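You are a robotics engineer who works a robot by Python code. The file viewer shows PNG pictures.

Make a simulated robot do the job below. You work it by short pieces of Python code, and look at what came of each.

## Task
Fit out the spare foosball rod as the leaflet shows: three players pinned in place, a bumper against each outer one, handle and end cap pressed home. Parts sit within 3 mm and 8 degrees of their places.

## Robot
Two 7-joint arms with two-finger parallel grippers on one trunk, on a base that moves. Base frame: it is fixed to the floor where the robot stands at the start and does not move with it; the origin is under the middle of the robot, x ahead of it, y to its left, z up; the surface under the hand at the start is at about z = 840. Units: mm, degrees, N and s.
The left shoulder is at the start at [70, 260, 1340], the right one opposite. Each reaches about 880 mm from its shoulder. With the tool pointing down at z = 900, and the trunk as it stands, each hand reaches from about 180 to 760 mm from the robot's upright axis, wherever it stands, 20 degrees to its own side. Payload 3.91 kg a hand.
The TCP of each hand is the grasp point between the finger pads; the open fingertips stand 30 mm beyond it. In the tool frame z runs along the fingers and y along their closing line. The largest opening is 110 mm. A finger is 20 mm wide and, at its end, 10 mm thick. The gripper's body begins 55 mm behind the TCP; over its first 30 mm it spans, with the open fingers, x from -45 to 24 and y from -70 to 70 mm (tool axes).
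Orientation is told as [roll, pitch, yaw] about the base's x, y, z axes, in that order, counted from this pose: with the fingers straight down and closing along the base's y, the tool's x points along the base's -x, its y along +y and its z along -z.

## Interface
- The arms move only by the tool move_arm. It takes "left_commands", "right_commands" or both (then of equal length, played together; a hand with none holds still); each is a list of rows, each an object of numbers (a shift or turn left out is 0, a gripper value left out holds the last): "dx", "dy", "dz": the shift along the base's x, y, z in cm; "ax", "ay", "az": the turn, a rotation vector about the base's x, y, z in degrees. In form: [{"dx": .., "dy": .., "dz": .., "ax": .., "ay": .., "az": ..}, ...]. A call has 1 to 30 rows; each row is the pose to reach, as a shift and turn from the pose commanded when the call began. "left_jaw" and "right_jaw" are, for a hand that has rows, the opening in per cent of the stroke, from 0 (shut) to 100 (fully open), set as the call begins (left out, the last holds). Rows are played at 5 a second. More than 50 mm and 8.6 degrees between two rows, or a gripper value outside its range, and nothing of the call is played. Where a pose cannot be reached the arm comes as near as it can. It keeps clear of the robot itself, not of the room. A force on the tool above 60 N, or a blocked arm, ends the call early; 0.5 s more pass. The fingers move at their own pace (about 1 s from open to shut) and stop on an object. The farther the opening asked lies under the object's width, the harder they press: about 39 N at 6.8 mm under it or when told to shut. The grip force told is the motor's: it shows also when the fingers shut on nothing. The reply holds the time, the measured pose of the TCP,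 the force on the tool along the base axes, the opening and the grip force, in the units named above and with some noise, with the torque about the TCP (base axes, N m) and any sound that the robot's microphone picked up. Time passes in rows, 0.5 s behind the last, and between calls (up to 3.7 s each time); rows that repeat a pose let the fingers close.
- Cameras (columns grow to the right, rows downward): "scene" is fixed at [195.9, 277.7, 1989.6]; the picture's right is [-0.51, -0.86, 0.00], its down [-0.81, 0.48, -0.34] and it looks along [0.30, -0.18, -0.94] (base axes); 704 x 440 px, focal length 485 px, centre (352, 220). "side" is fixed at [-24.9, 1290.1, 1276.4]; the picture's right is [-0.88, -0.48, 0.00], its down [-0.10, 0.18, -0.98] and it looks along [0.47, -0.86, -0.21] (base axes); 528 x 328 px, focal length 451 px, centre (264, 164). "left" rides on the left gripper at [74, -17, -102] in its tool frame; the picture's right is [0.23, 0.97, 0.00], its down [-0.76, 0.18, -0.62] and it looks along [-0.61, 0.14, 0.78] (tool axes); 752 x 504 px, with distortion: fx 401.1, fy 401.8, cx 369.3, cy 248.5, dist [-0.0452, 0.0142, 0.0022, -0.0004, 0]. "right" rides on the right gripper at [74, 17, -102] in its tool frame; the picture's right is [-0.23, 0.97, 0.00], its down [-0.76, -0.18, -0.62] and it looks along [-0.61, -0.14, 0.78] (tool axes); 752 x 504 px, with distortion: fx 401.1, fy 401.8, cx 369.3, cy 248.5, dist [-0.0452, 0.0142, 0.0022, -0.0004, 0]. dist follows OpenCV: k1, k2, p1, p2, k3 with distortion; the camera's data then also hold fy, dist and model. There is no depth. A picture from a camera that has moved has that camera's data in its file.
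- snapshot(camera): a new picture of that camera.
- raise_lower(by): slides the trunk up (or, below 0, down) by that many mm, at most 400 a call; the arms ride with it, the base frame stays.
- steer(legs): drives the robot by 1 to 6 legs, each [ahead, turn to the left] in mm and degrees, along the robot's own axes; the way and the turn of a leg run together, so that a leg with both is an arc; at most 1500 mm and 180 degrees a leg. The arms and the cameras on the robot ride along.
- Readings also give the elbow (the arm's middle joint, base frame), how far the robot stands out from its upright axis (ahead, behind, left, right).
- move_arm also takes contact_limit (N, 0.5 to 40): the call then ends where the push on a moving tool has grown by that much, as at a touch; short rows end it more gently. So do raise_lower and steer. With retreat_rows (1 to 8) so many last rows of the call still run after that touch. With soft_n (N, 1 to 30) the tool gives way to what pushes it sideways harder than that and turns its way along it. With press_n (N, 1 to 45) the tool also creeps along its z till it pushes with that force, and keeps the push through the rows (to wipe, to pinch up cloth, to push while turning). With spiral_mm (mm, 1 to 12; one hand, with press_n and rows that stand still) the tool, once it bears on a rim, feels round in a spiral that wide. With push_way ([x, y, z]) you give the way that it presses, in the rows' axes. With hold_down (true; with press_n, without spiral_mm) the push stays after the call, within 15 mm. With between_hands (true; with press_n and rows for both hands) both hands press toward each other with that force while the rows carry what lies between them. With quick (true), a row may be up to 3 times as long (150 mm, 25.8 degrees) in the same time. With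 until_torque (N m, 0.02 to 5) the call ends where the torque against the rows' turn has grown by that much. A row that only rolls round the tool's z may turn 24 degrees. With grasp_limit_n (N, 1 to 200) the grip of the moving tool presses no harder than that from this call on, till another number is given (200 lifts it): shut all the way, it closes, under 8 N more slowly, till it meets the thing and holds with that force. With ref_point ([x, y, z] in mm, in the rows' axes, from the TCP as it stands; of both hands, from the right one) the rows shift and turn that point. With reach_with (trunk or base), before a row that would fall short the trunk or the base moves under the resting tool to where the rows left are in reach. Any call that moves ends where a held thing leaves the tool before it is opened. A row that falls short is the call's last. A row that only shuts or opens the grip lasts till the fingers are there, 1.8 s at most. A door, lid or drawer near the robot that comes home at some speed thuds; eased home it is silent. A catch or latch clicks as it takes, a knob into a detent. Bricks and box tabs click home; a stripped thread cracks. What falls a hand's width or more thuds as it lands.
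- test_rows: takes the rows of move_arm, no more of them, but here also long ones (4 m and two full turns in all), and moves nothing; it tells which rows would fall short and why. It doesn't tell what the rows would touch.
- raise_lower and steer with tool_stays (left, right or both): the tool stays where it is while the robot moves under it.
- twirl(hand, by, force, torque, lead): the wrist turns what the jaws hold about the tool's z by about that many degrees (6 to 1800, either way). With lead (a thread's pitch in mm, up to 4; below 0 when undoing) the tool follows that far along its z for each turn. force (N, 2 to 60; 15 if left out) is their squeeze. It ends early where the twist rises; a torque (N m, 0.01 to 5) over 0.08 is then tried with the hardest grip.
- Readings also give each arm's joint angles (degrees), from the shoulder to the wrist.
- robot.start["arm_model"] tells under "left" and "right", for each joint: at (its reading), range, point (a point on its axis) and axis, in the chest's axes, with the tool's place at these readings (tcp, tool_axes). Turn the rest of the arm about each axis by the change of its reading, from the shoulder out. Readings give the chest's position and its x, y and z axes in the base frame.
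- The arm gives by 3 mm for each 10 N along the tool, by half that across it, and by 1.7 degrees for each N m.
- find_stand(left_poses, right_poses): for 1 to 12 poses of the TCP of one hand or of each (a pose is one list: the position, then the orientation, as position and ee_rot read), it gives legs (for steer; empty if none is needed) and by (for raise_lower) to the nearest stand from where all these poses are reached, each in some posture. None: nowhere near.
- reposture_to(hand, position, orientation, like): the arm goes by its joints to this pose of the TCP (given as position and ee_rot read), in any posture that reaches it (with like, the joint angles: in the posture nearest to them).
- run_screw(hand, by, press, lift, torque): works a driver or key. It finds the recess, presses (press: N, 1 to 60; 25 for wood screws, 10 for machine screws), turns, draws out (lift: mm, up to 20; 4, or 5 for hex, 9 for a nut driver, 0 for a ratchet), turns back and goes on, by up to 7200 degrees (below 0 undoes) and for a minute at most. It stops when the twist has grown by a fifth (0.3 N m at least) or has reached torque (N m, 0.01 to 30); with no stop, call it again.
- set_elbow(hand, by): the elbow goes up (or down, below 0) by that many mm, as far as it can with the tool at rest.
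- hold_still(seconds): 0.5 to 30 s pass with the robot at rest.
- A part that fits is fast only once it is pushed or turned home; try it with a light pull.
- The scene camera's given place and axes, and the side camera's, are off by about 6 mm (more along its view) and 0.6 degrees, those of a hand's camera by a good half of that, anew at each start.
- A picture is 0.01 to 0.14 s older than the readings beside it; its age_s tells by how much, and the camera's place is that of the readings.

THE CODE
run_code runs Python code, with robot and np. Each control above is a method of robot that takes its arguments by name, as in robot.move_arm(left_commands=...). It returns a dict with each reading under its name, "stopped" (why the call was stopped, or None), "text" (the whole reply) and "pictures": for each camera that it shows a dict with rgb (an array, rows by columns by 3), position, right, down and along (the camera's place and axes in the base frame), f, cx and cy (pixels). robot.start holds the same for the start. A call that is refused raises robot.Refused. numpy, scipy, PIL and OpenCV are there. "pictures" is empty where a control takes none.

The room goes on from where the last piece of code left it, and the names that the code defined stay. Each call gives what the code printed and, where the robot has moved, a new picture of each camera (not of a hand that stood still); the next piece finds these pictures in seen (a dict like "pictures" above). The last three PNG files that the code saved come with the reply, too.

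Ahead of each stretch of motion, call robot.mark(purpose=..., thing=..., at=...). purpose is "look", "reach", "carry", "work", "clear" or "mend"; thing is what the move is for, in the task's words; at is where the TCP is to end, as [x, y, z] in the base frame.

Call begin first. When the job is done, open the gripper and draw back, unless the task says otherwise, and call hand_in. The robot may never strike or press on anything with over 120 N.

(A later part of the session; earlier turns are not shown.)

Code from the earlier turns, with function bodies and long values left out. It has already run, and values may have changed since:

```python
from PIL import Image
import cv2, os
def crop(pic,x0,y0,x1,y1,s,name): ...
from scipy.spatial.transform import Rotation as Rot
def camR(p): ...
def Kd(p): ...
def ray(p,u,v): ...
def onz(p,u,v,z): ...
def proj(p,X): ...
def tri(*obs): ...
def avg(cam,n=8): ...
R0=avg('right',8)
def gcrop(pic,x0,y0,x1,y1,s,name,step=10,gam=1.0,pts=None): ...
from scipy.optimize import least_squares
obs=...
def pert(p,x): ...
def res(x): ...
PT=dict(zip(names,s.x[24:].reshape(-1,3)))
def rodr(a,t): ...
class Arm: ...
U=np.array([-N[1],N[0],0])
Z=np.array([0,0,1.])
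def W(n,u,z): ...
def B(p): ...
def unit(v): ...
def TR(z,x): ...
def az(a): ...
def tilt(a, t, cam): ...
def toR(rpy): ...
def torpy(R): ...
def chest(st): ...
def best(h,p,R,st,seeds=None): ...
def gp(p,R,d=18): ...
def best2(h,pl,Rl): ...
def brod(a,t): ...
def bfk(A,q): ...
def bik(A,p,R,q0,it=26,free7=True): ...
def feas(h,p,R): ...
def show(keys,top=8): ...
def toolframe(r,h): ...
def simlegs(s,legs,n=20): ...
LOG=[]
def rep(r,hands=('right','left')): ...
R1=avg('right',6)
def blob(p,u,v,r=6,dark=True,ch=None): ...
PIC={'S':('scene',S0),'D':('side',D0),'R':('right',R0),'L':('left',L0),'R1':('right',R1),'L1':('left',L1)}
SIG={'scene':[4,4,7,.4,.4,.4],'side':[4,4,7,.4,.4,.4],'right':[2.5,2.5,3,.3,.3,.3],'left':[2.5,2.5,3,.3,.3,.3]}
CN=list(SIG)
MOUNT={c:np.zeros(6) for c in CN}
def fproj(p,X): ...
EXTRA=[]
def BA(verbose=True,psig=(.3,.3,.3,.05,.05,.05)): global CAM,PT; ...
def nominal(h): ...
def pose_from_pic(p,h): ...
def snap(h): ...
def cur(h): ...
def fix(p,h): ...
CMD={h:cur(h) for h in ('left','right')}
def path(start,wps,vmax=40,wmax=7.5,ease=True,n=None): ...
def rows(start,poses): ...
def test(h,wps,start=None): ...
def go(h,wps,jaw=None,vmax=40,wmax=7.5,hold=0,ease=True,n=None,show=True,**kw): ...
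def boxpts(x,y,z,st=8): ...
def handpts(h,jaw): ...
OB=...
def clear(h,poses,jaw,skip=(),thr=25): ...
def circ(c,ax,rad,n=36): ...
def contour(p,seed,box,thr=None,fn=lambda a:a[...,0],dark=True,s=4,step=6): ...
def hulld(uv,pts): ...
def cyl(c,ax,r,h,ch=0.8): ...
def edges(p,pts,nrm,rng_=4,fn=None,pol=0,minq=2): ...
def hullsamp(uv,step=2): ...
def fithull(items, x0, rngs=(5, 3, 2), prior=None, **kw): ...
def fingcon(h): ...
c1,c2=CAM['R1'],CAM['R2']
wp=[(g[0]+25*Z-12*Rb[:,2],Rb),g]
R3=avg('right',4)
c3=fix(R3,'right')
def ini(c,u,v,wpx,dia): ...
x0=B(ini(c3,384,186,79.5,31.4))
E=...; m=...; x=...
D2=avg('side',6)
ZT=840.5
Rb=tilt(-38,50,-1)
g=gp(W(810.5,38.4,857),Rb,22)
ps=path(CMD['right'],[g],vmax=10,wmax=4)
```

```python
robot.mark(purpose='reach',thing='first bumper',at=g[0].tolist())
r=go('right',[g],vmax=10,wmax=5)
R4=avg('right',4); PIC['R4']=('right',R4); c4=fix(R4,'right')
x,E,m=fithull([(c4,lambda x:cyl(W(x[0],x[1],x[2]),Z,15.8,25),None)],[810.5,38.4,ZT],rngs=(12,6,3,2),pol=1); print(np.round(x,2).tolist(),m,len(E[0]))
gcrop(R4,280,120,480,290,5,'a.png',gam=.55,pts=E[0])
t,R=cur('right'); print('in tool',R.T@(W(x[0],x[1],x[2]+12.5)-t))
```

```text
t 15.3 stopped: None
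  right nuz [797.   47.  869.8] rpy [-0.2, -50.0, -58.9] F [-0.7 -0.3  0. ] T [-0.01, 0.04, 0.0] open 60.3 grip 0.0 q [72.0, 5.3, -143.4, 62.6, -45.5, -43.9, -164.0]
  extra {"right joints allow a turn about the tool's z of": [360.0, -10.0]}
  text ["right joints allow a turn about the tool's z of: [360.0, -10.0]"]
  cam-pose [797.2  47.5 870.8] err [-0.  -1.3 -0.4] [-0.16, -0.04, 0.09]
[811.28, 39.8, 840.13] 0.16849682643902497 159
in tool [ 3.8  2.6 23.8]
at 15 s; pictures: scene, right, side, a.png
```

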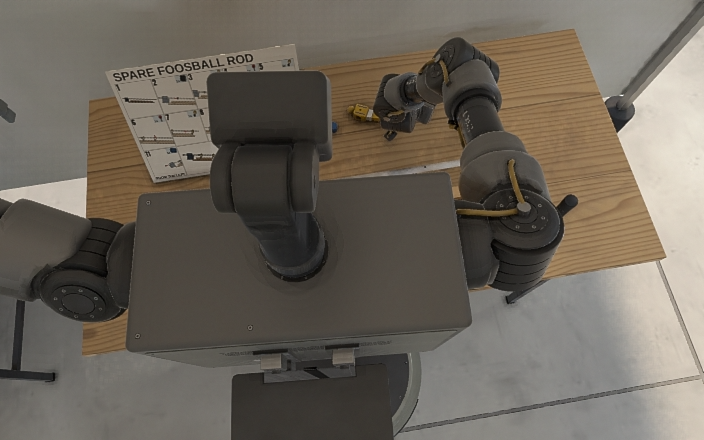

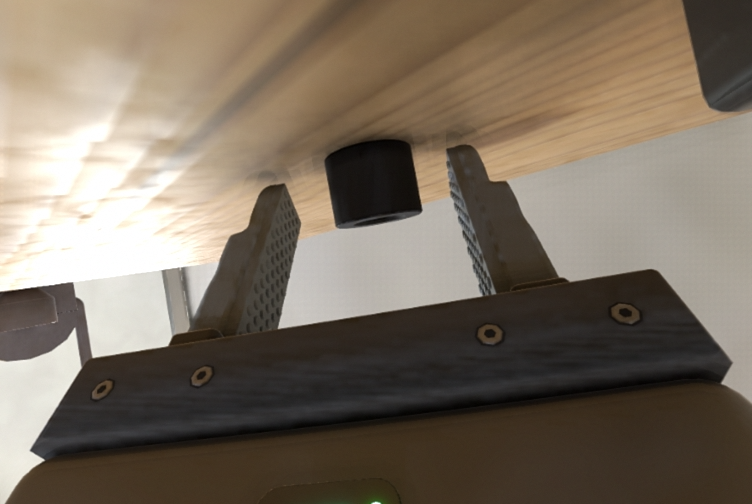

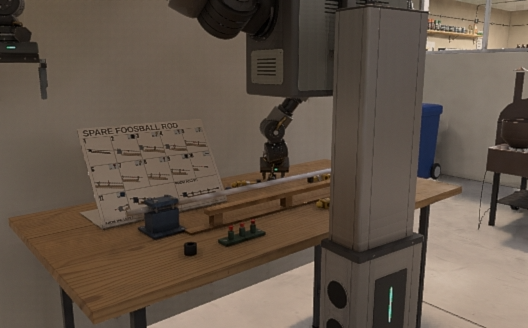

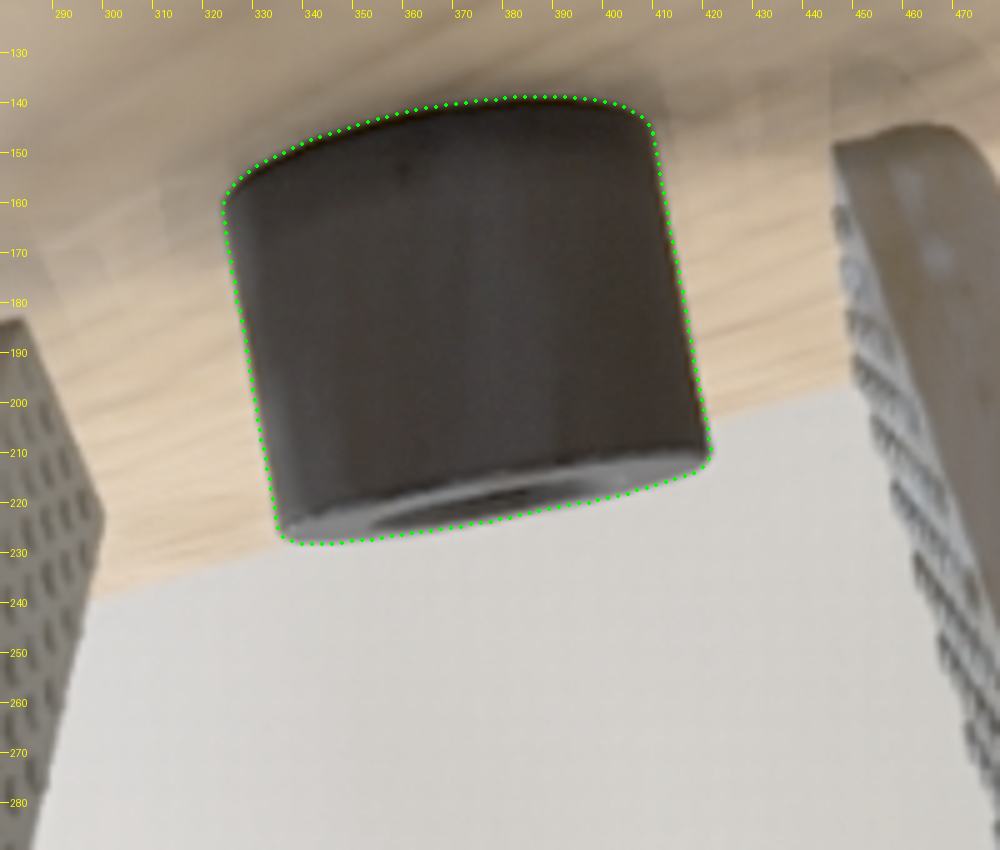

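```python
r=go('right',[(CMD['right'][0]+1.5*Rb[:,1],Rb)],jaw=0,hold=4)
R5=avg('right',4); c5=fix(R5,'right')
gcrop(R5,280,120,480,290,5,'a.png',gam=.55)
def camat(h,p,R,cal=True):
    m,Rm=nominal(h); C=Rm@R.T; c=dict(position=p+R@m,right=C[0],down=C[1],along=C[2],f=401.1,fy=401.8,cx=369.3,cy=248.5,dist=R0['dist']); return fix(c,h) if cal else c
Rs_=tilt(90,40,1)
wp=[(CMD['right'][0]+70*Z,Rb),gp(W(600,-215,965),Rs_,22),gp(W(579,-212,907),Rs_,22)]
ps=path(CMD['right'],wp); OB.pop('b2',None); clear('right',ps,31)
for p,R in ps: 
    c=camat('right',p,R); print(B(p),B(c['position']),fproj(c,W(579,-157,907)),fproj(c,W(579,87,915)))
test('right',wp)
```

```text
t 16.4 stopped: None
  right nuz [797.3  47.8 870.5] rpy [-0.4, -50.2, -58.9] F [ 0.5 -0.5  0.6] T [0.01, 0.01, 0.0] open 30.8 grip 39.0 q [72.0, 5.2, -143.4, 62.4, -45.5, -43.8, -164.0]
  extra {'left_mean force': [-0.04, 0.09, -0.14], 'right_mean force': [0.02, 0.24, 0.02], "right joints allow a turn about the tool's z of": [360.0, -10.0]}
  text ['left_mean force: [-0.04, 0.09, -0.14]', 'right_mean force: [0.02, 0.24, 0.02]', "right joints allow a turn about the tool's z of: [360.0, -10.0]"]
  cam-pose [797.   48.7 871.8] err [-1.2 -1.3  0.7] [-0.28, -0.08, 0.07]
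near: {} of 17
[798.1  50.  902.5] [708.7 143.1 910.5] [-750.   450.6] [1866.   -43.8]
[798.1  50.  940.7] [708.7 143.1 948.6] [-762.6  308.2] [2153.   408.5]
[795.9  45.9 948. ] [712.3 141.9 970.9] [-498.2  307.1] [6828.8 1694.9]
[789.1  33.6 954.4] [712.6 130.6 992.8] [-336.2  309.3] [48612.5 17849.7]
[778.4  14.6 960. ] [ 709.9  110.4 1013.5] [-227.6  309.1] [1011109.1  540075.4]
[764.5  -9.7 964.9] [ 704.6   82.8 1032.7] [-144.4  303.9] [2.0e+09 1.5e+09]
[747.9 -37.8 969. ] [ 697.1   49.2 1050.2] [-74.1 291.8] [-18547962.6 -19155918.4]
[729.3 -68.4 972.4] [ 688.1   11.2 1065.8] [-10.1 271.8] [-207495.1 -289029.2]
[ 709.3 -100.   975.3] [ 677.8  -29.7 1079.3] [ 50.5 243.9] [-17402.7 -32286. ]
[ 688.6 -131.1  977.5] [ 666.8  -71.8 1090.4] [109.  210.2] [-2840.4 -7253.5]
[ 667.8 -160.4  979.3] [ 655.5 -113.4 1099.2] [164.8 174.8] [ -566.5 -2449.3]
[ 647.6 -186.4  980.5] [ 644.3 -153.  1105.5] [216.3 143.1] [  -32.4 -1129.4]
[ 628.5 -207.7  981.3] [ 633.8 -188.8 1109.3] [262.  120.5] [ 140.2 -655.7]
[ 611.3 -222.8  981.8] [ 624.4 -219.1 1110.5] [301.2 110.5] [ 214.3 -434.8]
[ 596.4 -230.   978.8] [ 614.7 -238.  1106.6] [331.4 107.1] [ 249.6 -345.4]
[ 584.8 -228.1  943.9] [ 603.1 -236.1 1071.8] [338.8  76.6] [ 232.8 -507.1]
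[ 579.  -226.1  923.9] [ 597.3 -234.1 1051.7] [342.7  55.2] [ 211.1 -673.3]
every row is in reach
at 16 s; pictures: scene, right, side, a.png
```

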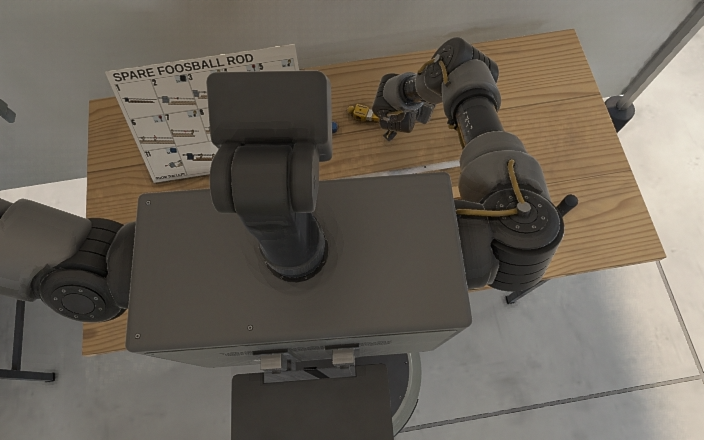

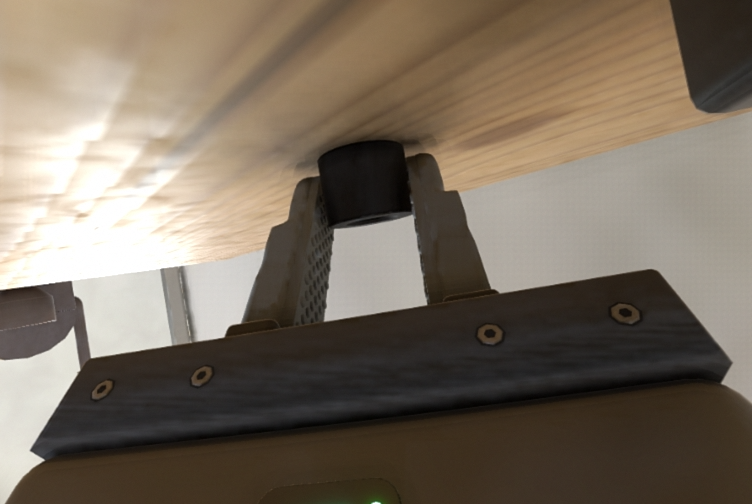

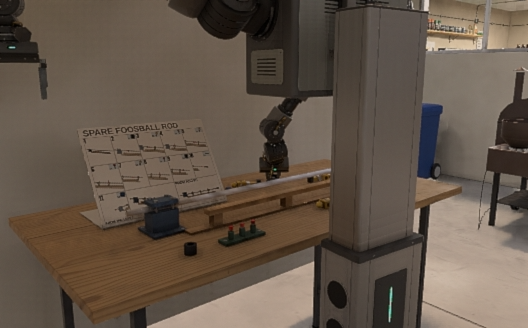

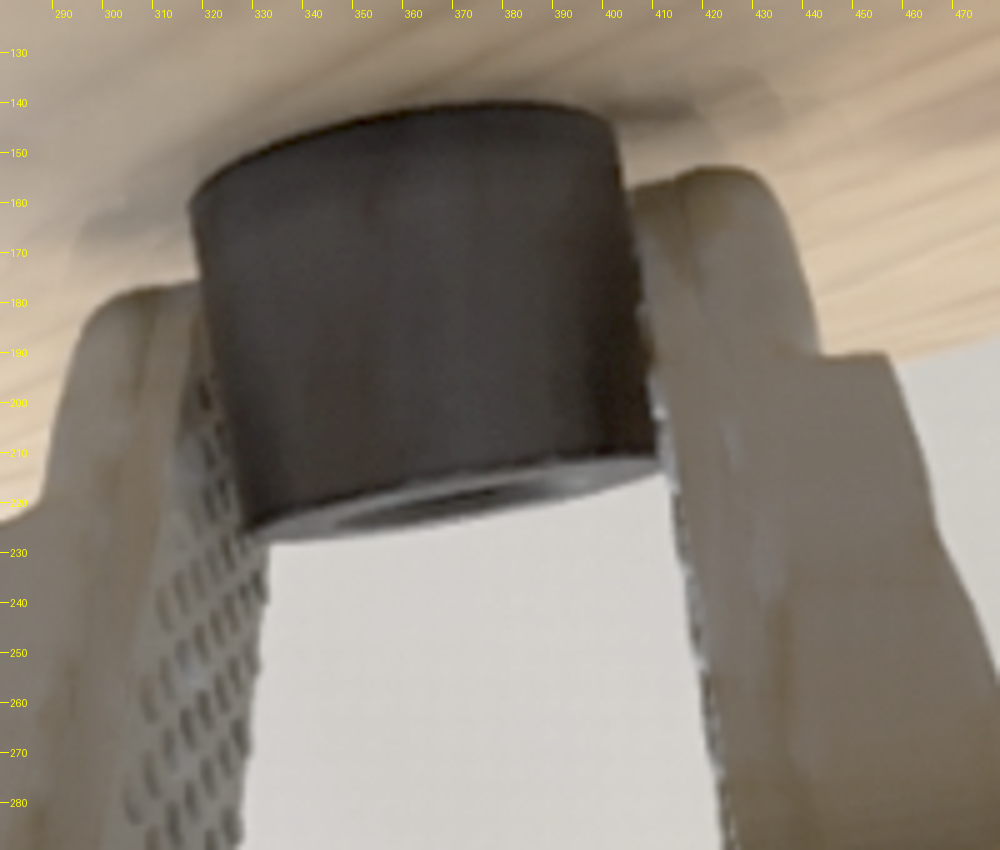

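```python
def play(h,ps,jaw=None,show=True,**kw):
    a={h+'_commands':rows(CMD[h],ps)}
    if jaw is not None: a[h+'_jaw']=float(jaw/1.1)
    r=robot.move_arm(**a,**kw); m=cur(h)
    CMD[h]=m if (r['stopped'] or any(x in kw for x in ('press_n','soft_n'))) else ps[-1]
    if show:
        rep(r,(h,)); print('  cam-pose',B(m[0]),'err',B(m[0]-ps[-1][0]),np.round(B(Rot.from_matrix(m[1]@ps[-1][1].T).as_rotvec(degrees=True)),2).tolist())
    return r
def rep(r,hands=('right','left')):
    LOG.append(r); 
    print('t',r.get('t'),'stopped:',r.get('stopped'))
    for h in hands:
        if h+'_position' in r:
            F_=np.array(r.get(h+'_mean force',r[h+'_ft_force']));T_=np.array(r[h+'_ft_torque'])
            print(' ',h,'nuz',B(np.array(r[h+'_position'])),'Fm' if h+'_mean force' in r else 'F',B(F_),'T',np.round(B(T_),2).tolist(),'open',r[h+'_opening'],'grip',r[h+'_grasp_force'],'q',np.round(r[h+'_joint angles']).astype(int).tolist())
    std=set(robot.start.keys())
    lines=[l for l in r['text'].split('\n') if l.split(':')[0] not in std and 'mean force' not in l and 'joints allow' not in l]
    if lines: print('  text',lines)
    return r
robot.mark(purpose='carry',thing='first bumper',at=ps[-1][0].tolist())
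r=play('right',ps[:11])
R6=avg('right',4); PIC['R6']=('right',R6)
if not r['stopped']:
    r=play('right',ps[11:]); R7=avg('right',4); PIC['R7']=('right',R7)
Image.fromarray(R6['rgb']).save('a.png')
gcrop(R6,110,100,230,220,8,'b.png',gam=.9)
gcrop(R7,280,0,460,240,5,'c.png',gam=.7)
```

```text
t 19.3 stopped: None
  right nuz [ 667.9 -161.2  977.9] F [0.8 0.3 0.2] T [-0.02, 0.02, 0.04] open 30.8 grip 39.1 q [91, 54, -135, 74, -36, 25, -173]
  cam-pose [ 668.3 -160.1  977.8] err [ 0.5  0.4 -1.5] [0.1, -0.2, -0.06]
t 20.9 stopped: None
  right nuz [ 577.7 -228.4  923.3] F [ 0.4 -0.1 -0.7] T [0.01, -0.02, 0.03] open 30.8 grip 39.0 q [68, 53, -134, 40, -24, 70, -168]
  cam-pose [ 578.3 -226.9  922. ] err [-0.7 -0.7 -1.9] [-0.12, 0.03, -0.05]
at 21 s; pictures: scene, right, side, a.png, b.png, c.png
```

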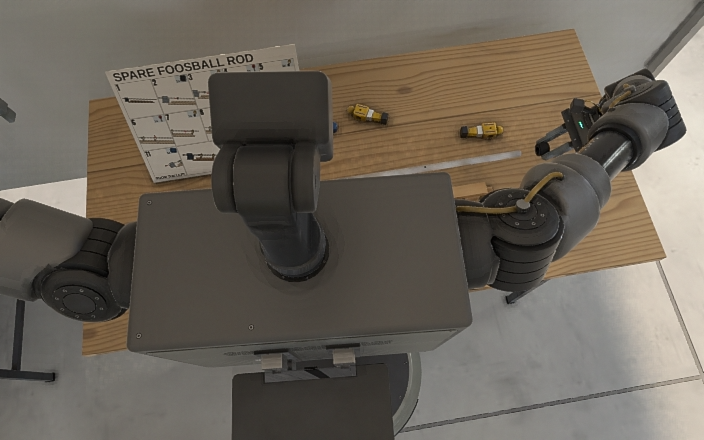

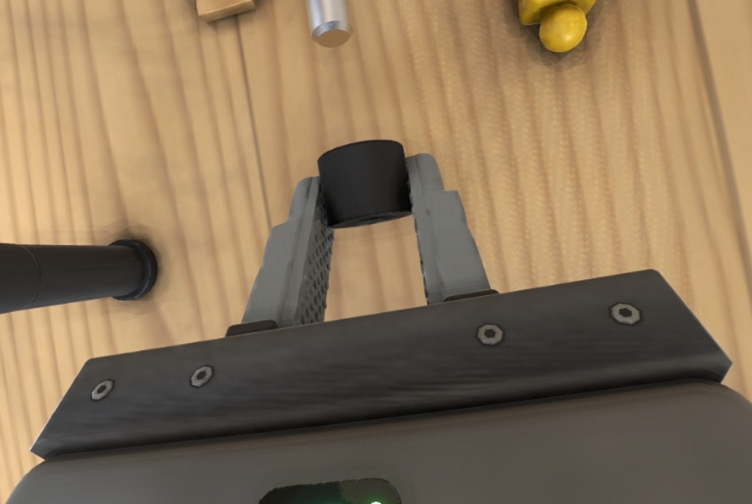

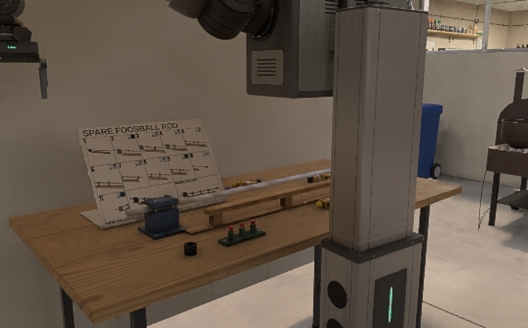

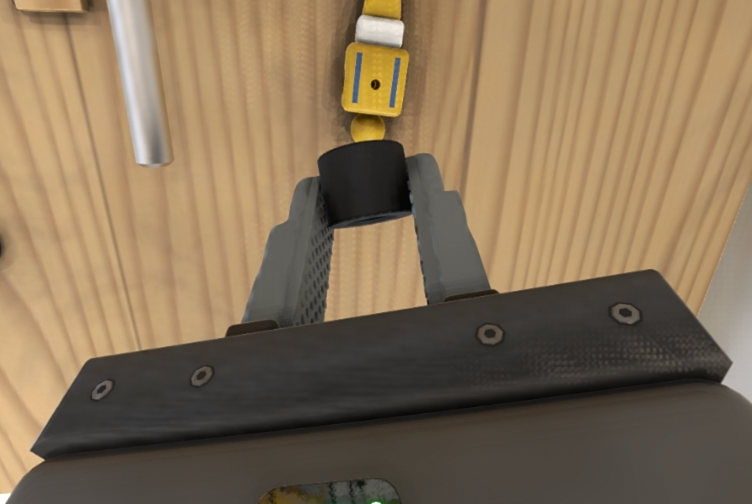

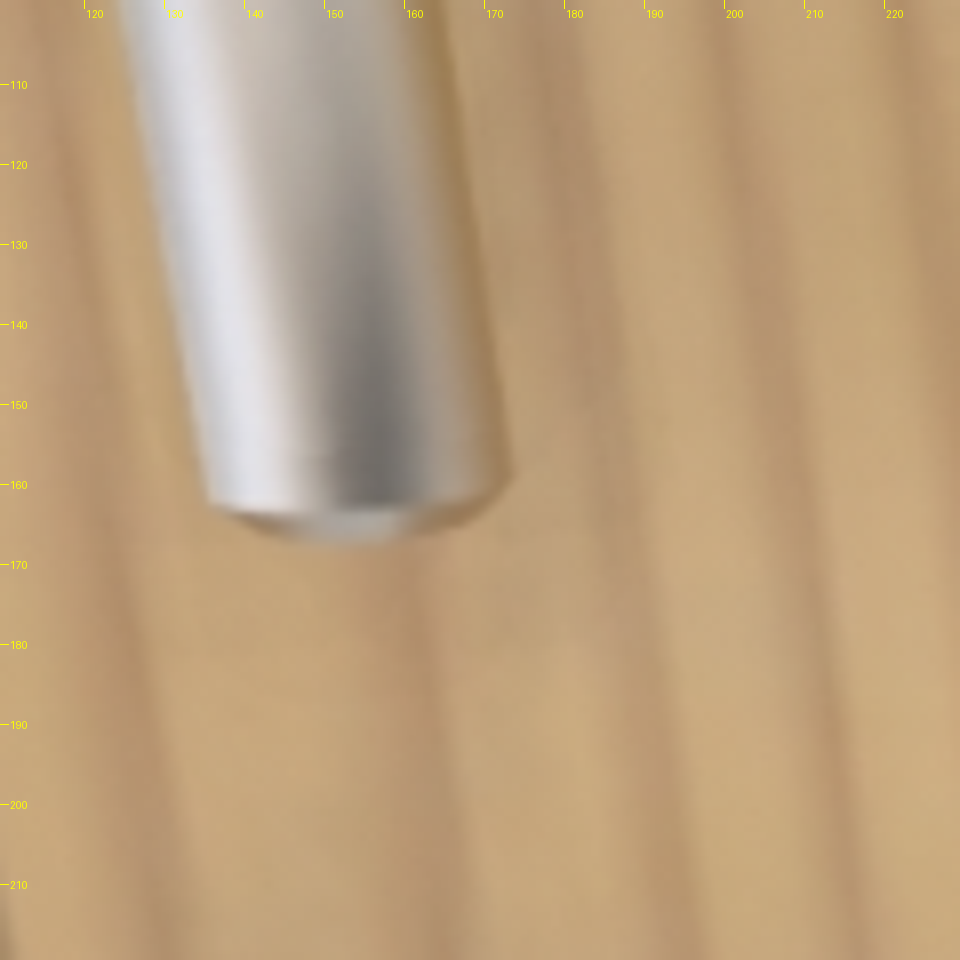

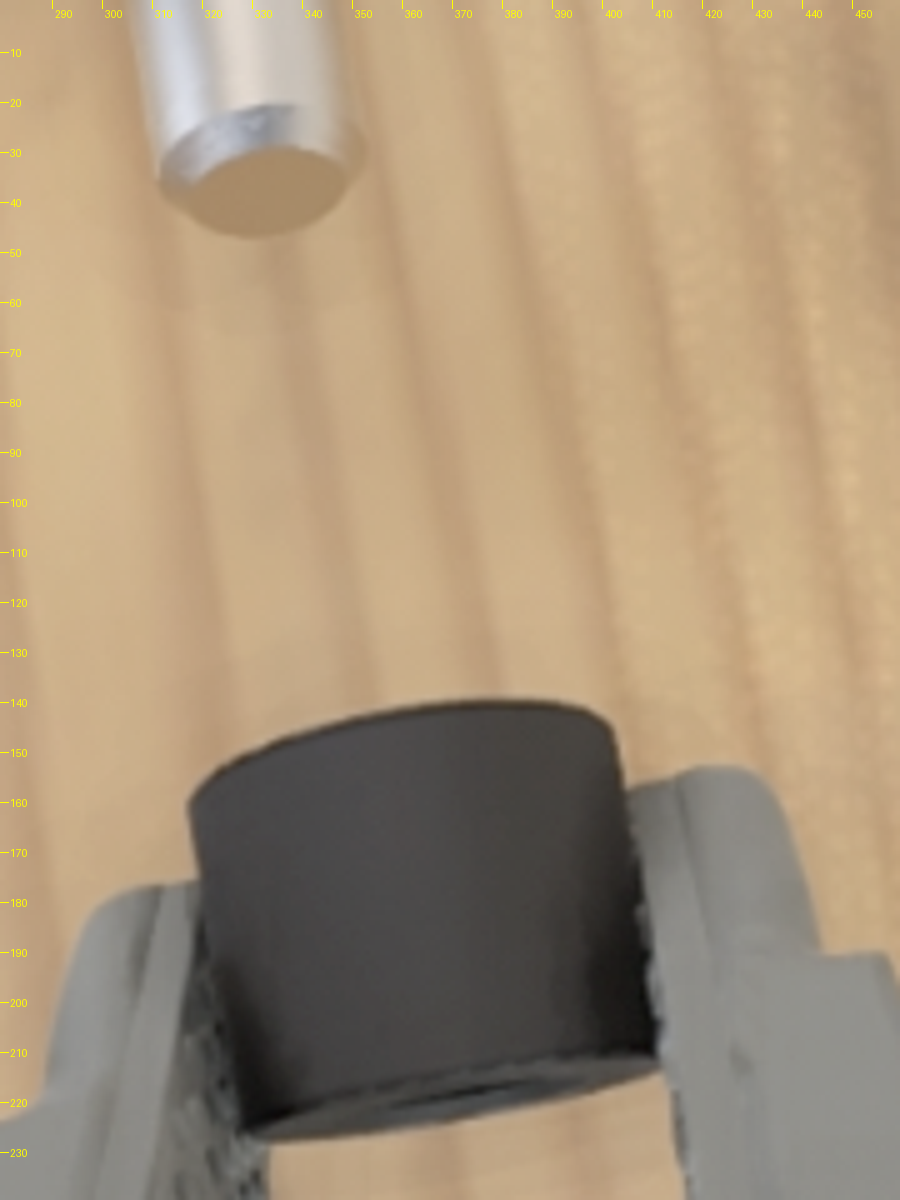

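```python
ROD=np.array([578.8,906.8,0,0,8.0,-148.])  # n,z at u=0, slopes per metre, radius, tip u
def rodp(u,rod=None):
    rod=ROD if rod is None else rod; return W(rod[0]+rod[2]*u/1000,u,rod[1]+rod[3]*u/1000)
def rays(c,uv):
    K,d=Kd(c); xy=cv2.undistortPoints(np.asarray(uv,float).reshape(-1,1,2),K,d)[:,0]; return np.c_[xy,np.ones(len(xy))]
def rodedges(c,us,rng_=4,rod=None,**kw):
    rod=ROD if rod is None else rod; out=[]
    A=np.array([rodp(u,rod) for u in us]); ax=unit(rodp(1,rod)-rodp(0,rod)); v=A-c['position']; v-=np.outer(v@ax,ax); D=np.linalg.norm(v,axis=1)[:,None]; v/=D; w=np.cross(ax,v)
    for sg in (1,-1):
        s=rod[4]/D; P=A+rod[4]*(sg*w*np.sqrt(1-s*s)-v*s); uv=fproj(c,P); t=fproj(c,P+ax)-uv; nn=np.c_[-t[:,1],t[:,0]]; nn/=np.linalg.norm(nn,axis=1)[:,None]
        e,ok=edges(c,uv,nn,rng_,**kw); h,w_=c['rgb'].shape[:2]; ok&=(e[:,0]>3)&(e[:,0]<w_-3)&(e[:,1]>3)&(e[:,1]<h-3); out.append(e[ok])
    return np.concatenate(out)
RODE={}
def rodres(c,xyz,rod):
    d=xyz@camR(c); ax=unit(rodp(1,rod)-rodp(0,rod)); m=np.cross(d,ax); m/=np.linalg.norm(m,axis=1)[:,None]; v=rodp(0,rod)-c['position']; dist=np.linalg.norm(v-ax*(v@ax))
    return (np.abs(m@v)-rod[4])*c['f']/dist
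def BA(verbose=True,psig=(.5,.5,.5,.06,.06,.06)):
    global PT,CAM,ROD
    names=[n for n in obs if len(obs[n])>=2]; pn=list(PIC); npar=30+6*len(pn)
    def cams_(x): return {k:pert(pert(PIC[k][1],x[30+6*i:36+6*i]),x[6*CN.index(PIC[k][0]):][:6]) for i,k in enumerate(pn)}
    x0=np.r_[np.concatenate([MOUNT[c] for c in CN]),ROD,np.zeros(6*len(pn))]; c0=cams_(x0)
    X0=np.array([tri(*[(c0[c],*uv[:2]) for c,uv in obs[n].items()])[0] for n in names])
    idx={k:[(i,obs[n][k]) for i,n in enumerate(names) if k in obs[n]] for k in pn}; RE={k:rays(c0[k],v) for k,v in RODE.items()}
    def res(x):
        cs=cams_(x); X=x[npar:].reshape(-1,3); r=[]; rod=x[24:30]; XD=dict(zip(names,X))
        for k in pn:
            if idx[k]:
                uv=np.array([o[1][:2] for o in idx[k]]); sg=np.array([o[1][2] if len(o[1])>2 else .5 for o in idx[k]])
                r.append(((fproj(cs[k],X[[o[0] for o in idx[k]]])-uv)/sg[:,None]).ravel())
        for k,v in RE.items(): r.append(rodres(cs[k],v,rod)/(.4*np.sqrt(len(v)/6)))
        for n in ('h1','h2','h3'): r.append((XD[n]-rodp(XD[n]@U,rod)-Z*(rod[4]-.2))/.3)
        r.append((XD['tip']-rodp(rod[5],rod))/.2); r.append([rod[3]/3])
        r.append(x[:24]/np.concatenate([SIG[c] for c in CN])); r.append(x[30:npar]/np.tile(psig,len(pn)))
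        for e in EXTRA: r.append(np.ravel(e(x,cs,XD)))
        return np.concatenate(r)
    s=least_squares(res,np.r_[x0,X0.ravel()],loss='soft_l1',x_scale='jac',max_nfev=25)
    for i,c in enumerate(CN): MOUNT[c]=s.x[6*i:6*i+6]
    CAM=cams_(s.x); PT=dict(zip(names,s.x[npar:].reshape(-1,3))); ROD=s.x[24:30]
    print({c:np.round(MOUNT[c],2).tolist() for c in CN},'cost',round(s.cost,1)); print('ROD',np.round(ROD,2).tolist())
    print('pose corr',{k:np.round(s.x[30+6*i:36+6*i],2).tolist() for i,k in enumerate(pn) if np.abs(s.x[30+6*i:36+6*i]/psig).max()>1.2})
    for n in names:
        if verbose is True or (verbose and n in verbose): print(n,B(PT[n]),{c:np.round(fproj(CAM[c],PT[n])-uv[:2],1).tolist() for c,uv in obs[n].items()})
obs['tip']={'R7':(332.3,38.1),'R6':(155,164.3,1)}
obs['pC']['R6']=blob(R6,375.5,84,9)
for k in ('R3','R4','L1'): PIC.pop(k,None)
BA(verbose=['tip','pC'])
sat=lambda a:a[...,0]-a[...,2]
RODE['R7']=rodedges(CAM['R7'],np.arange(-142,-120,1.5),4); RODE['R6']=rodedges(CAM['R6'],np.arange(-142,-70,3),3)
RODE['R1']=rodedges(CAM['R1'],np.arange(-135,420,12),2,fn=sat); RODE['R']=rodedges(CAM['R'],np.arange(-70,230,12),2,fn=sat)
gcrop(R7,290,0,370,60,12,'a.png',pts=RODE['R7']); gcrop(R6,80,0,200,180,6,'b.png',pts=RODE['R6']); gcrop(R1,60,0,660,210,3,'c.png',step=50,pts=RODE['R1'])
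BA(verbose=['tip','pC','h1','h2','h3','knot','railRf'])
```

```text
{'scene': [-4.81, 0.09, 10.13, 0.1, 0.71, -0.18], 'side': [2.07, 1.26, -2.4, 0.27, -0.29, -0.15], 'right': [0.5, -1.22, -2.18, 0.48, -0.06, -0.05], 'left': [-3.02, 0.65, 1.12, 0.08, -0.05, 0.11]} cost 20.2
ROD [577.27, 906.65, 3.45, -1.24, 11.01, -151.46]
pose corr {'R7': [0.6, -0.07, -0.0, -0.0, -0.01, -0.01]}
pC [ 682.1 -116.   866.8] {'S': [-0.2, -0.1], 'R': [0.2, 0.3], 'R1': [-0.0, 0.0], 'R2': [-0.2, -0.1], 'R6': [0.1, 0.1]}
tip [ 576.7 -151.5  906.8] {'R7': [0.1, -0.0], 'R6': [-0.2, 0.0]}
{'scene': [-5.03, 0.89, 9.32, 0.08, 0.72, -0.13], 'side': [2.91, 1.54, -3.48, 0.26, -0.24, -0.14], 'right': [0.19, -1.3, -2.33, 0.52, -0.16, 0.01], 'left': [-2.38, 0.58, 0.84, 0.07, -0.07, 0.12]} cost 76.6
ROD [576.93, 905.33, 2.03, 0.23, 11.31, -150.84]
pose corr {}
h3 [577.7  87.8 916.6] {'S': [-0.1, -0.0], 'R': [0.1, -0.5], 'R1': [-0.3, -1.8]}
pC [ 682.1 -115.4  867.2] {'S': [-0.3, -0.1], 'R': [0.3, 0.4], 'R1': [-0.5, -0.7], 'R2': [-0.3, -0.0], 'R6': [0.4, 0.1]}
h1 [577.9 467.8 916.6] {'S': [-0.1, 0.2], 'R': [-0.1, -0.1]}
h2 [577.8 277.7 916.6] {'S': [0.2, 0.2], 'R1': [-0.1, -1.5]}
railRf [523.9 -52.1 894.6] {'R': [-0.1, 0.1], 'R1': [0.0, -0.1]}
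tip [ 576.3 -150.9  905.4] {'R7': [1.3, 0.1], 'R6': [-0.1, -0.8]}
knot [854.2  75.  839.7] {'S': [-0.1, -0.7], 'R1': [-0.1, -0.4], 'R2': [0.1, 0.2]}
at 21 s; pictures: a.png, b.png, c.png
```

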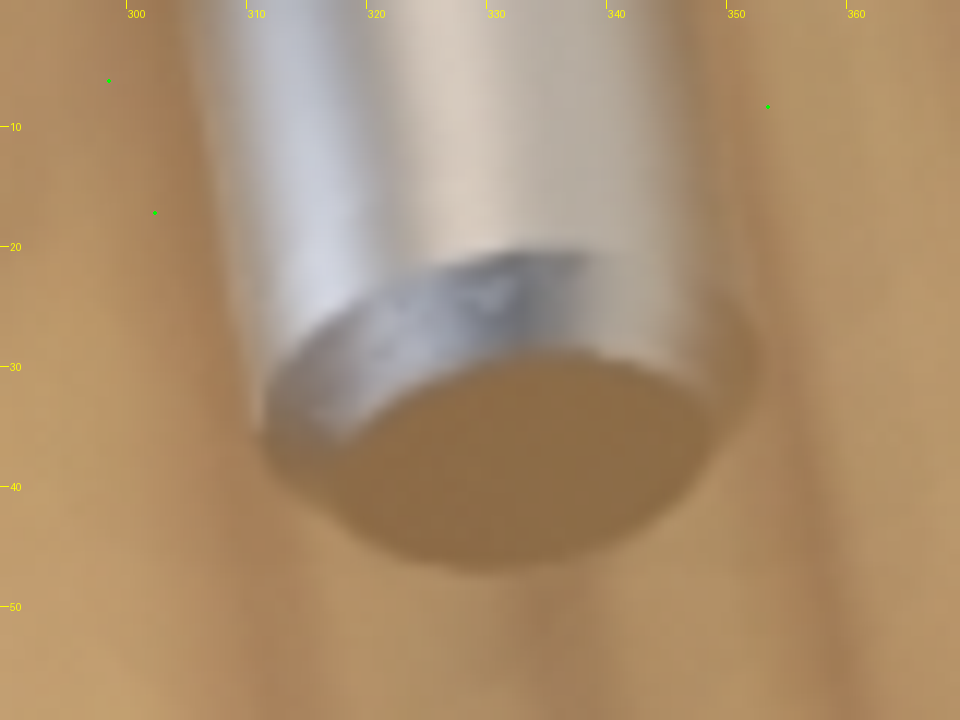

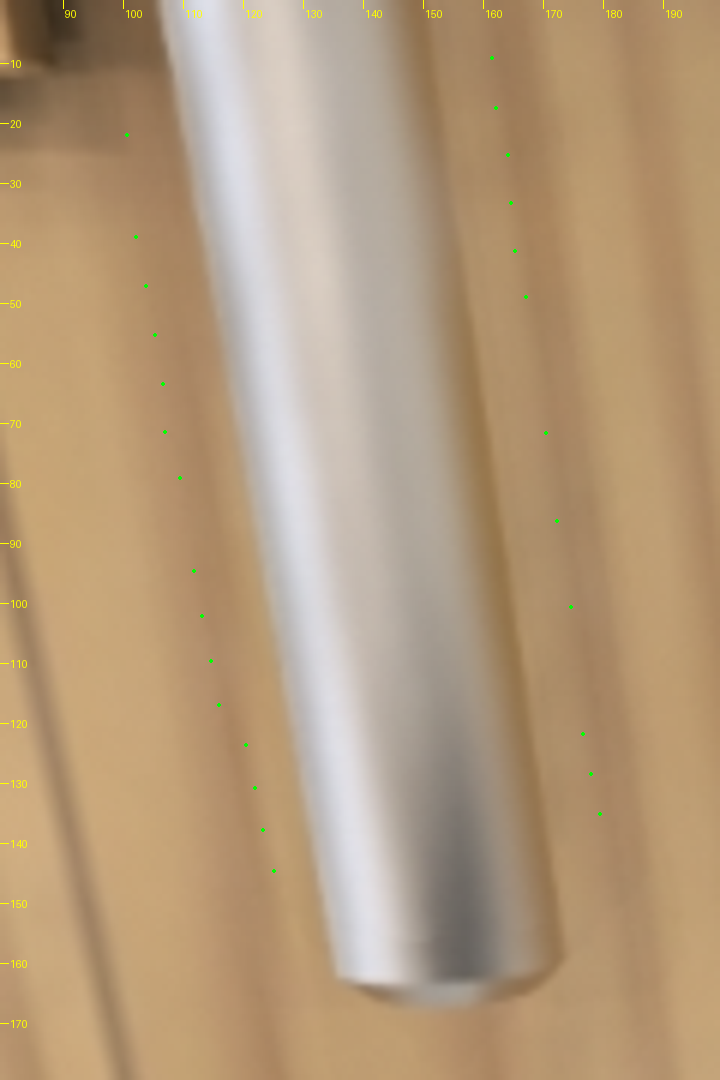

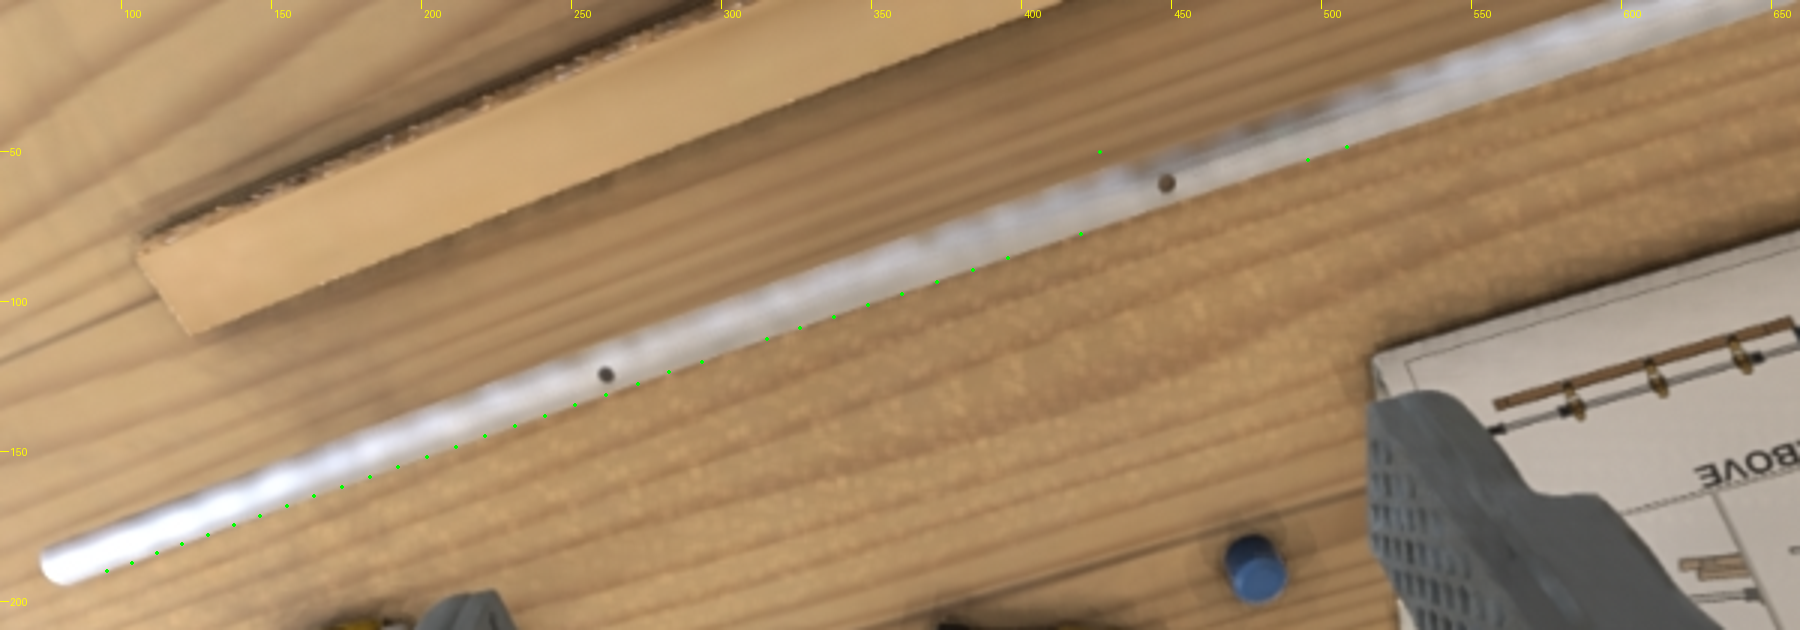

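```python
RODE.clear(); ROD[4]=8
EXTRA[:]=[fingcon('right'),lambda x,cs,X:[(x[28]-8)/.1]]
BA(verbose=['tip'])
RODE['R6']=rodedges(CAM['R6'],np.arange(-146,-70,3),2)
RODE['R1']=rodedges(CAM['R1'],np.arange(-135,420,12),2,fn=sat); RODE['R']=rodedges(CAM['R'],np.arange(-70,230,12),2,fn=sat)
BA(verbose=['tip','pC','h1','h2','h3','knot','railRf'])
gcrop(R7,290,0,370,60,12,'a.png',pts=fproj(CAM['R7'],np.r_[circ(rodp(ROD[5]),U,6),circ(rodp(ROD[5]+2),U,8)])); gcrop(R6,80,0,200,180,6,'b.png',pts=np.r_[RODE['R6'],fproj(CAM['R6'],np.r_[circ(rodp(ROD[5]),U,6,16),circ(rodp(ROD[5]+2),U,8,16)])]); gcrop(R1,60,0,660,210,3,'c.png',step=50,pts=RODE['R1'])
```

```text
{'scene': [-5.47, 0.13, 9.66, 0.12, 0.67, -0.17], 'side': [2.13, 1.28, -2.83, 0.27, -0.3, -0.14], 'right': [0.58, -1.08, -2.19, 0.41, -0.03, -0.02], 'left': [-2.74, 0.5, 0.93, 0.06, -0.05, 0.1]} cost 21.1
ROD [577.45, 908.17, 2.95, -0.28, 8.01, -151.84]
pose corr {'R6': [-0.11, 0.81, 0.05, 0.02, 0.01, 0.01], 'R7': [0.64, -0.29, -0.1, -0.01, -0.01, -0.01]}
tip [ 577.  -151.8  908.2] {'R7': [0.2, -0.1], 'R6': [-0.3, 0.4]}
{'scene': [-5.63, 0.04, 9.07, 0.13, 0.67, -0.18], 'side': [1.79, 1.18, -3.53, 0.28, -0.31, -0.17], 'right': [0.54, -0.99, -2.27, 0.37, -0.04, -0.04], 'left': [-2.46, 0.56, 0.89, 0.07, -0.06, 0.09]} cost 25.2
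ROD [577.86, 908.46, 2.61, -1.28, 7.89, -151.96]
pose corr {'R6': [-0.15, 1.12, 0.04, 0.03, 0.01, 0.01], 'R7': [0.92, -0.39, -0.13, -0.01, -0.02, -0.01]}
h3 [578.1  87.2 916. ] {'S': [-0.1, -0.2], 'R': [-0.1, 0.1], 'R1': [0.0, -0.1]}
pC [ 682.  -116.5  866. ] {'S': [-0.2, -0.1], 'R': [0.2, 0.6], 'R1': [-0.1, 0.1], 'R2': [-0.2, -0.2], 'R6': [0.0, 0.1]}
h1 [579.  467.6 915.5] {'S': [-0.1, -0.0], 'R': [-0.1, 0.3]}
h2 [578.5 277.6 915.8] {'S': [0.1, -0.0], 'R1': [0.1, 0.3]}
railRf [522.5 -52.3 894.7] {'R': [0.2, -0.2], 'R1': [-0.1, 0.3]}
tip [ 577.3 -152.   908.7] {'R7': [0.2, -0.1], 'R6': [0.4, 0.4]}
knot [853.5  74.7 839. ] {'S': [-0.3, -0.5], 'R1': [0.2, 0.0], 'R2': [-1.6, -0.2]}
at 21 s; pictures: a.png, b.png, c.png
```

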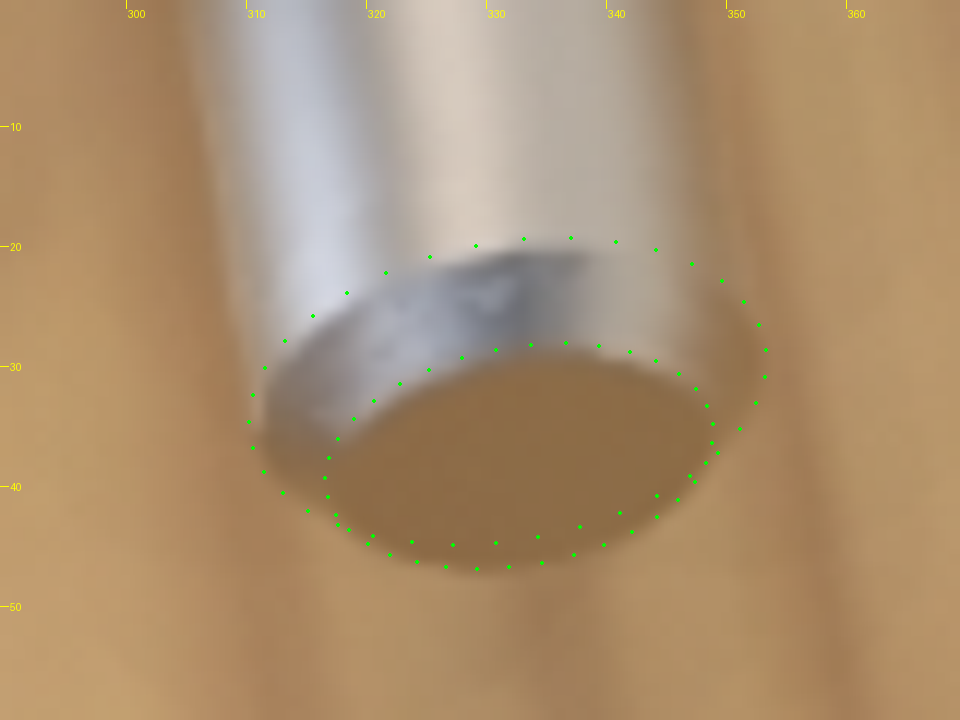

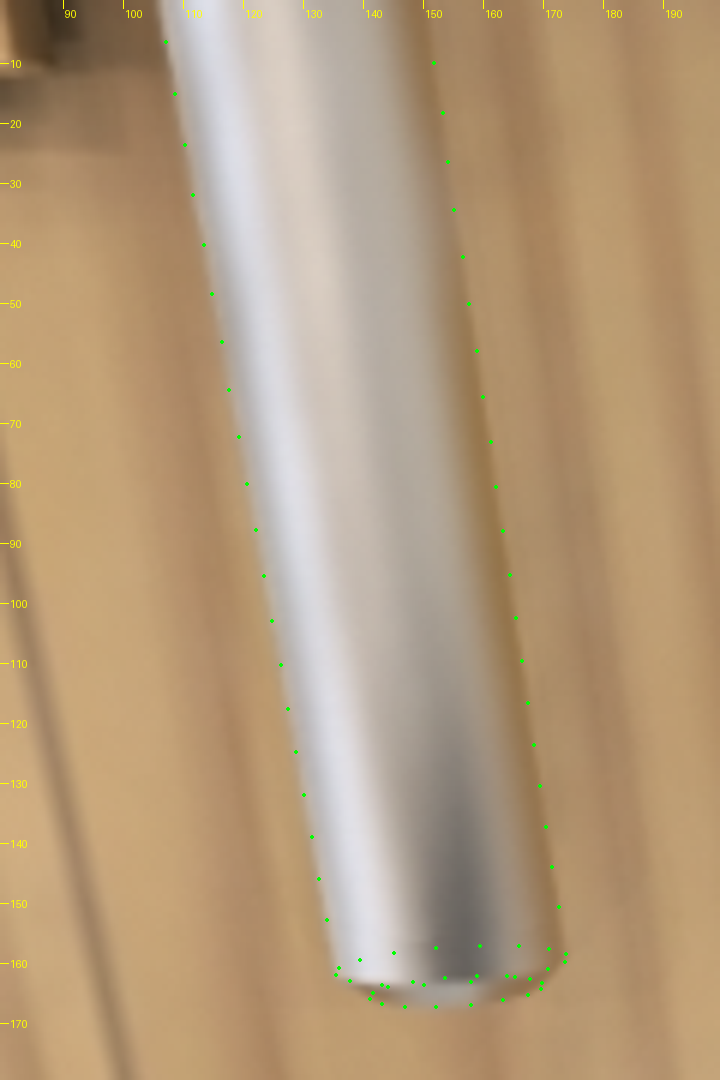

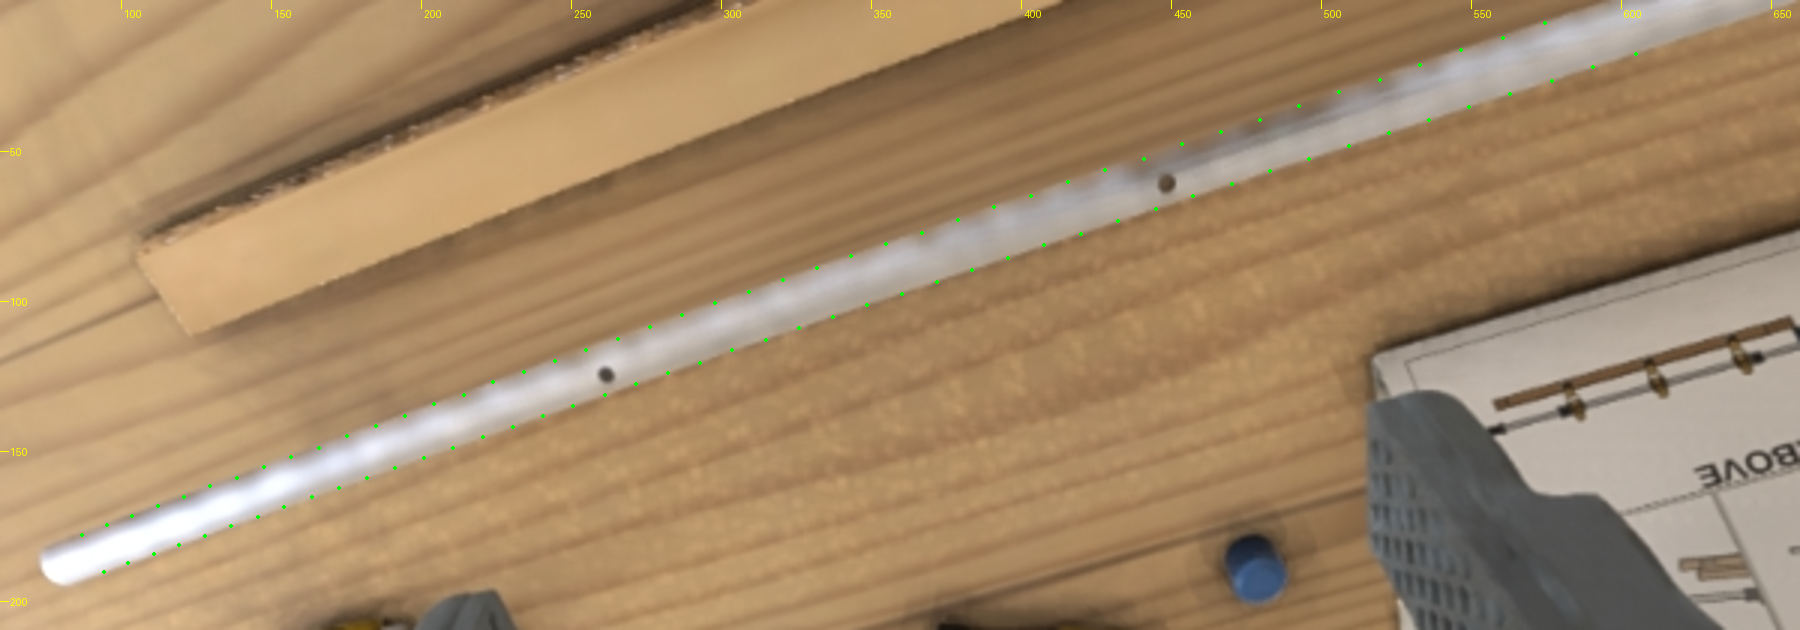

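```python
def toolcam(p,h):
    c=camat(h,np.zeros(3),np.eye(3)); c['rgb']=p['rgb']; return c
def axt(b,g_=0): return unit([np.sin(np.radians(b)),np.tan(np.radians(g_)),np.cos(np.radians(b))])
def bump(x): a=axt(x[3],x[4]); return cyl(x[:3]-12.5*a,a,15.8,25)
for p in (R5,R6,R7):
    x,E,m=fithull([(toolcam(p,'right'),bump,lambda e:(e[:,1]<172)|((e[:,0]>335)&(e[:,0]<408))|(e[:,0]<335))],[3.8,0,24,50,0],rngs=(5,3,2),pol=1,prior=lambda x:np.array([(x[3]-50)/1,x[4]/1])); print(np.round(x,2).tolist(),m,len(E[0]))
gcrop(R7,300,125,430,240,8,'a.png',gam=.6,pts=E[0]); xb=x
t,R=cur('right'); print(B(t+R@x[:3]),np.round(B(R@axt(x[3],x[4])),3).tolist())
t,R=pose_from_pic(R5,'right'); print(B(t+R@x[:3]),np.round(B(R@axt(x[3],x[4])),3).tolist())
c7=fix(R7,'right'); print(B(onz(c7,332.3,38.1,908.3)))
```

```text
[4.3, 0.06, 23.68, 50.85, 0.23] 0.09571049366041962 134
[4.31, 0.04, 23.74, 50.79, 0.09] 0.09130915455807553 131
[4.27, 0.01, 23.84, 50.75, 0.09] 0.09051237157349307 128
[ 578.3 -208.3  906.4] [0.002, 1.0, 0.011]
[809.3  39.  853.3] [-0.008, 0.004, -1.0]
[ 576.2 -152.   908.3]
at 21 s; pictures: a.png
```

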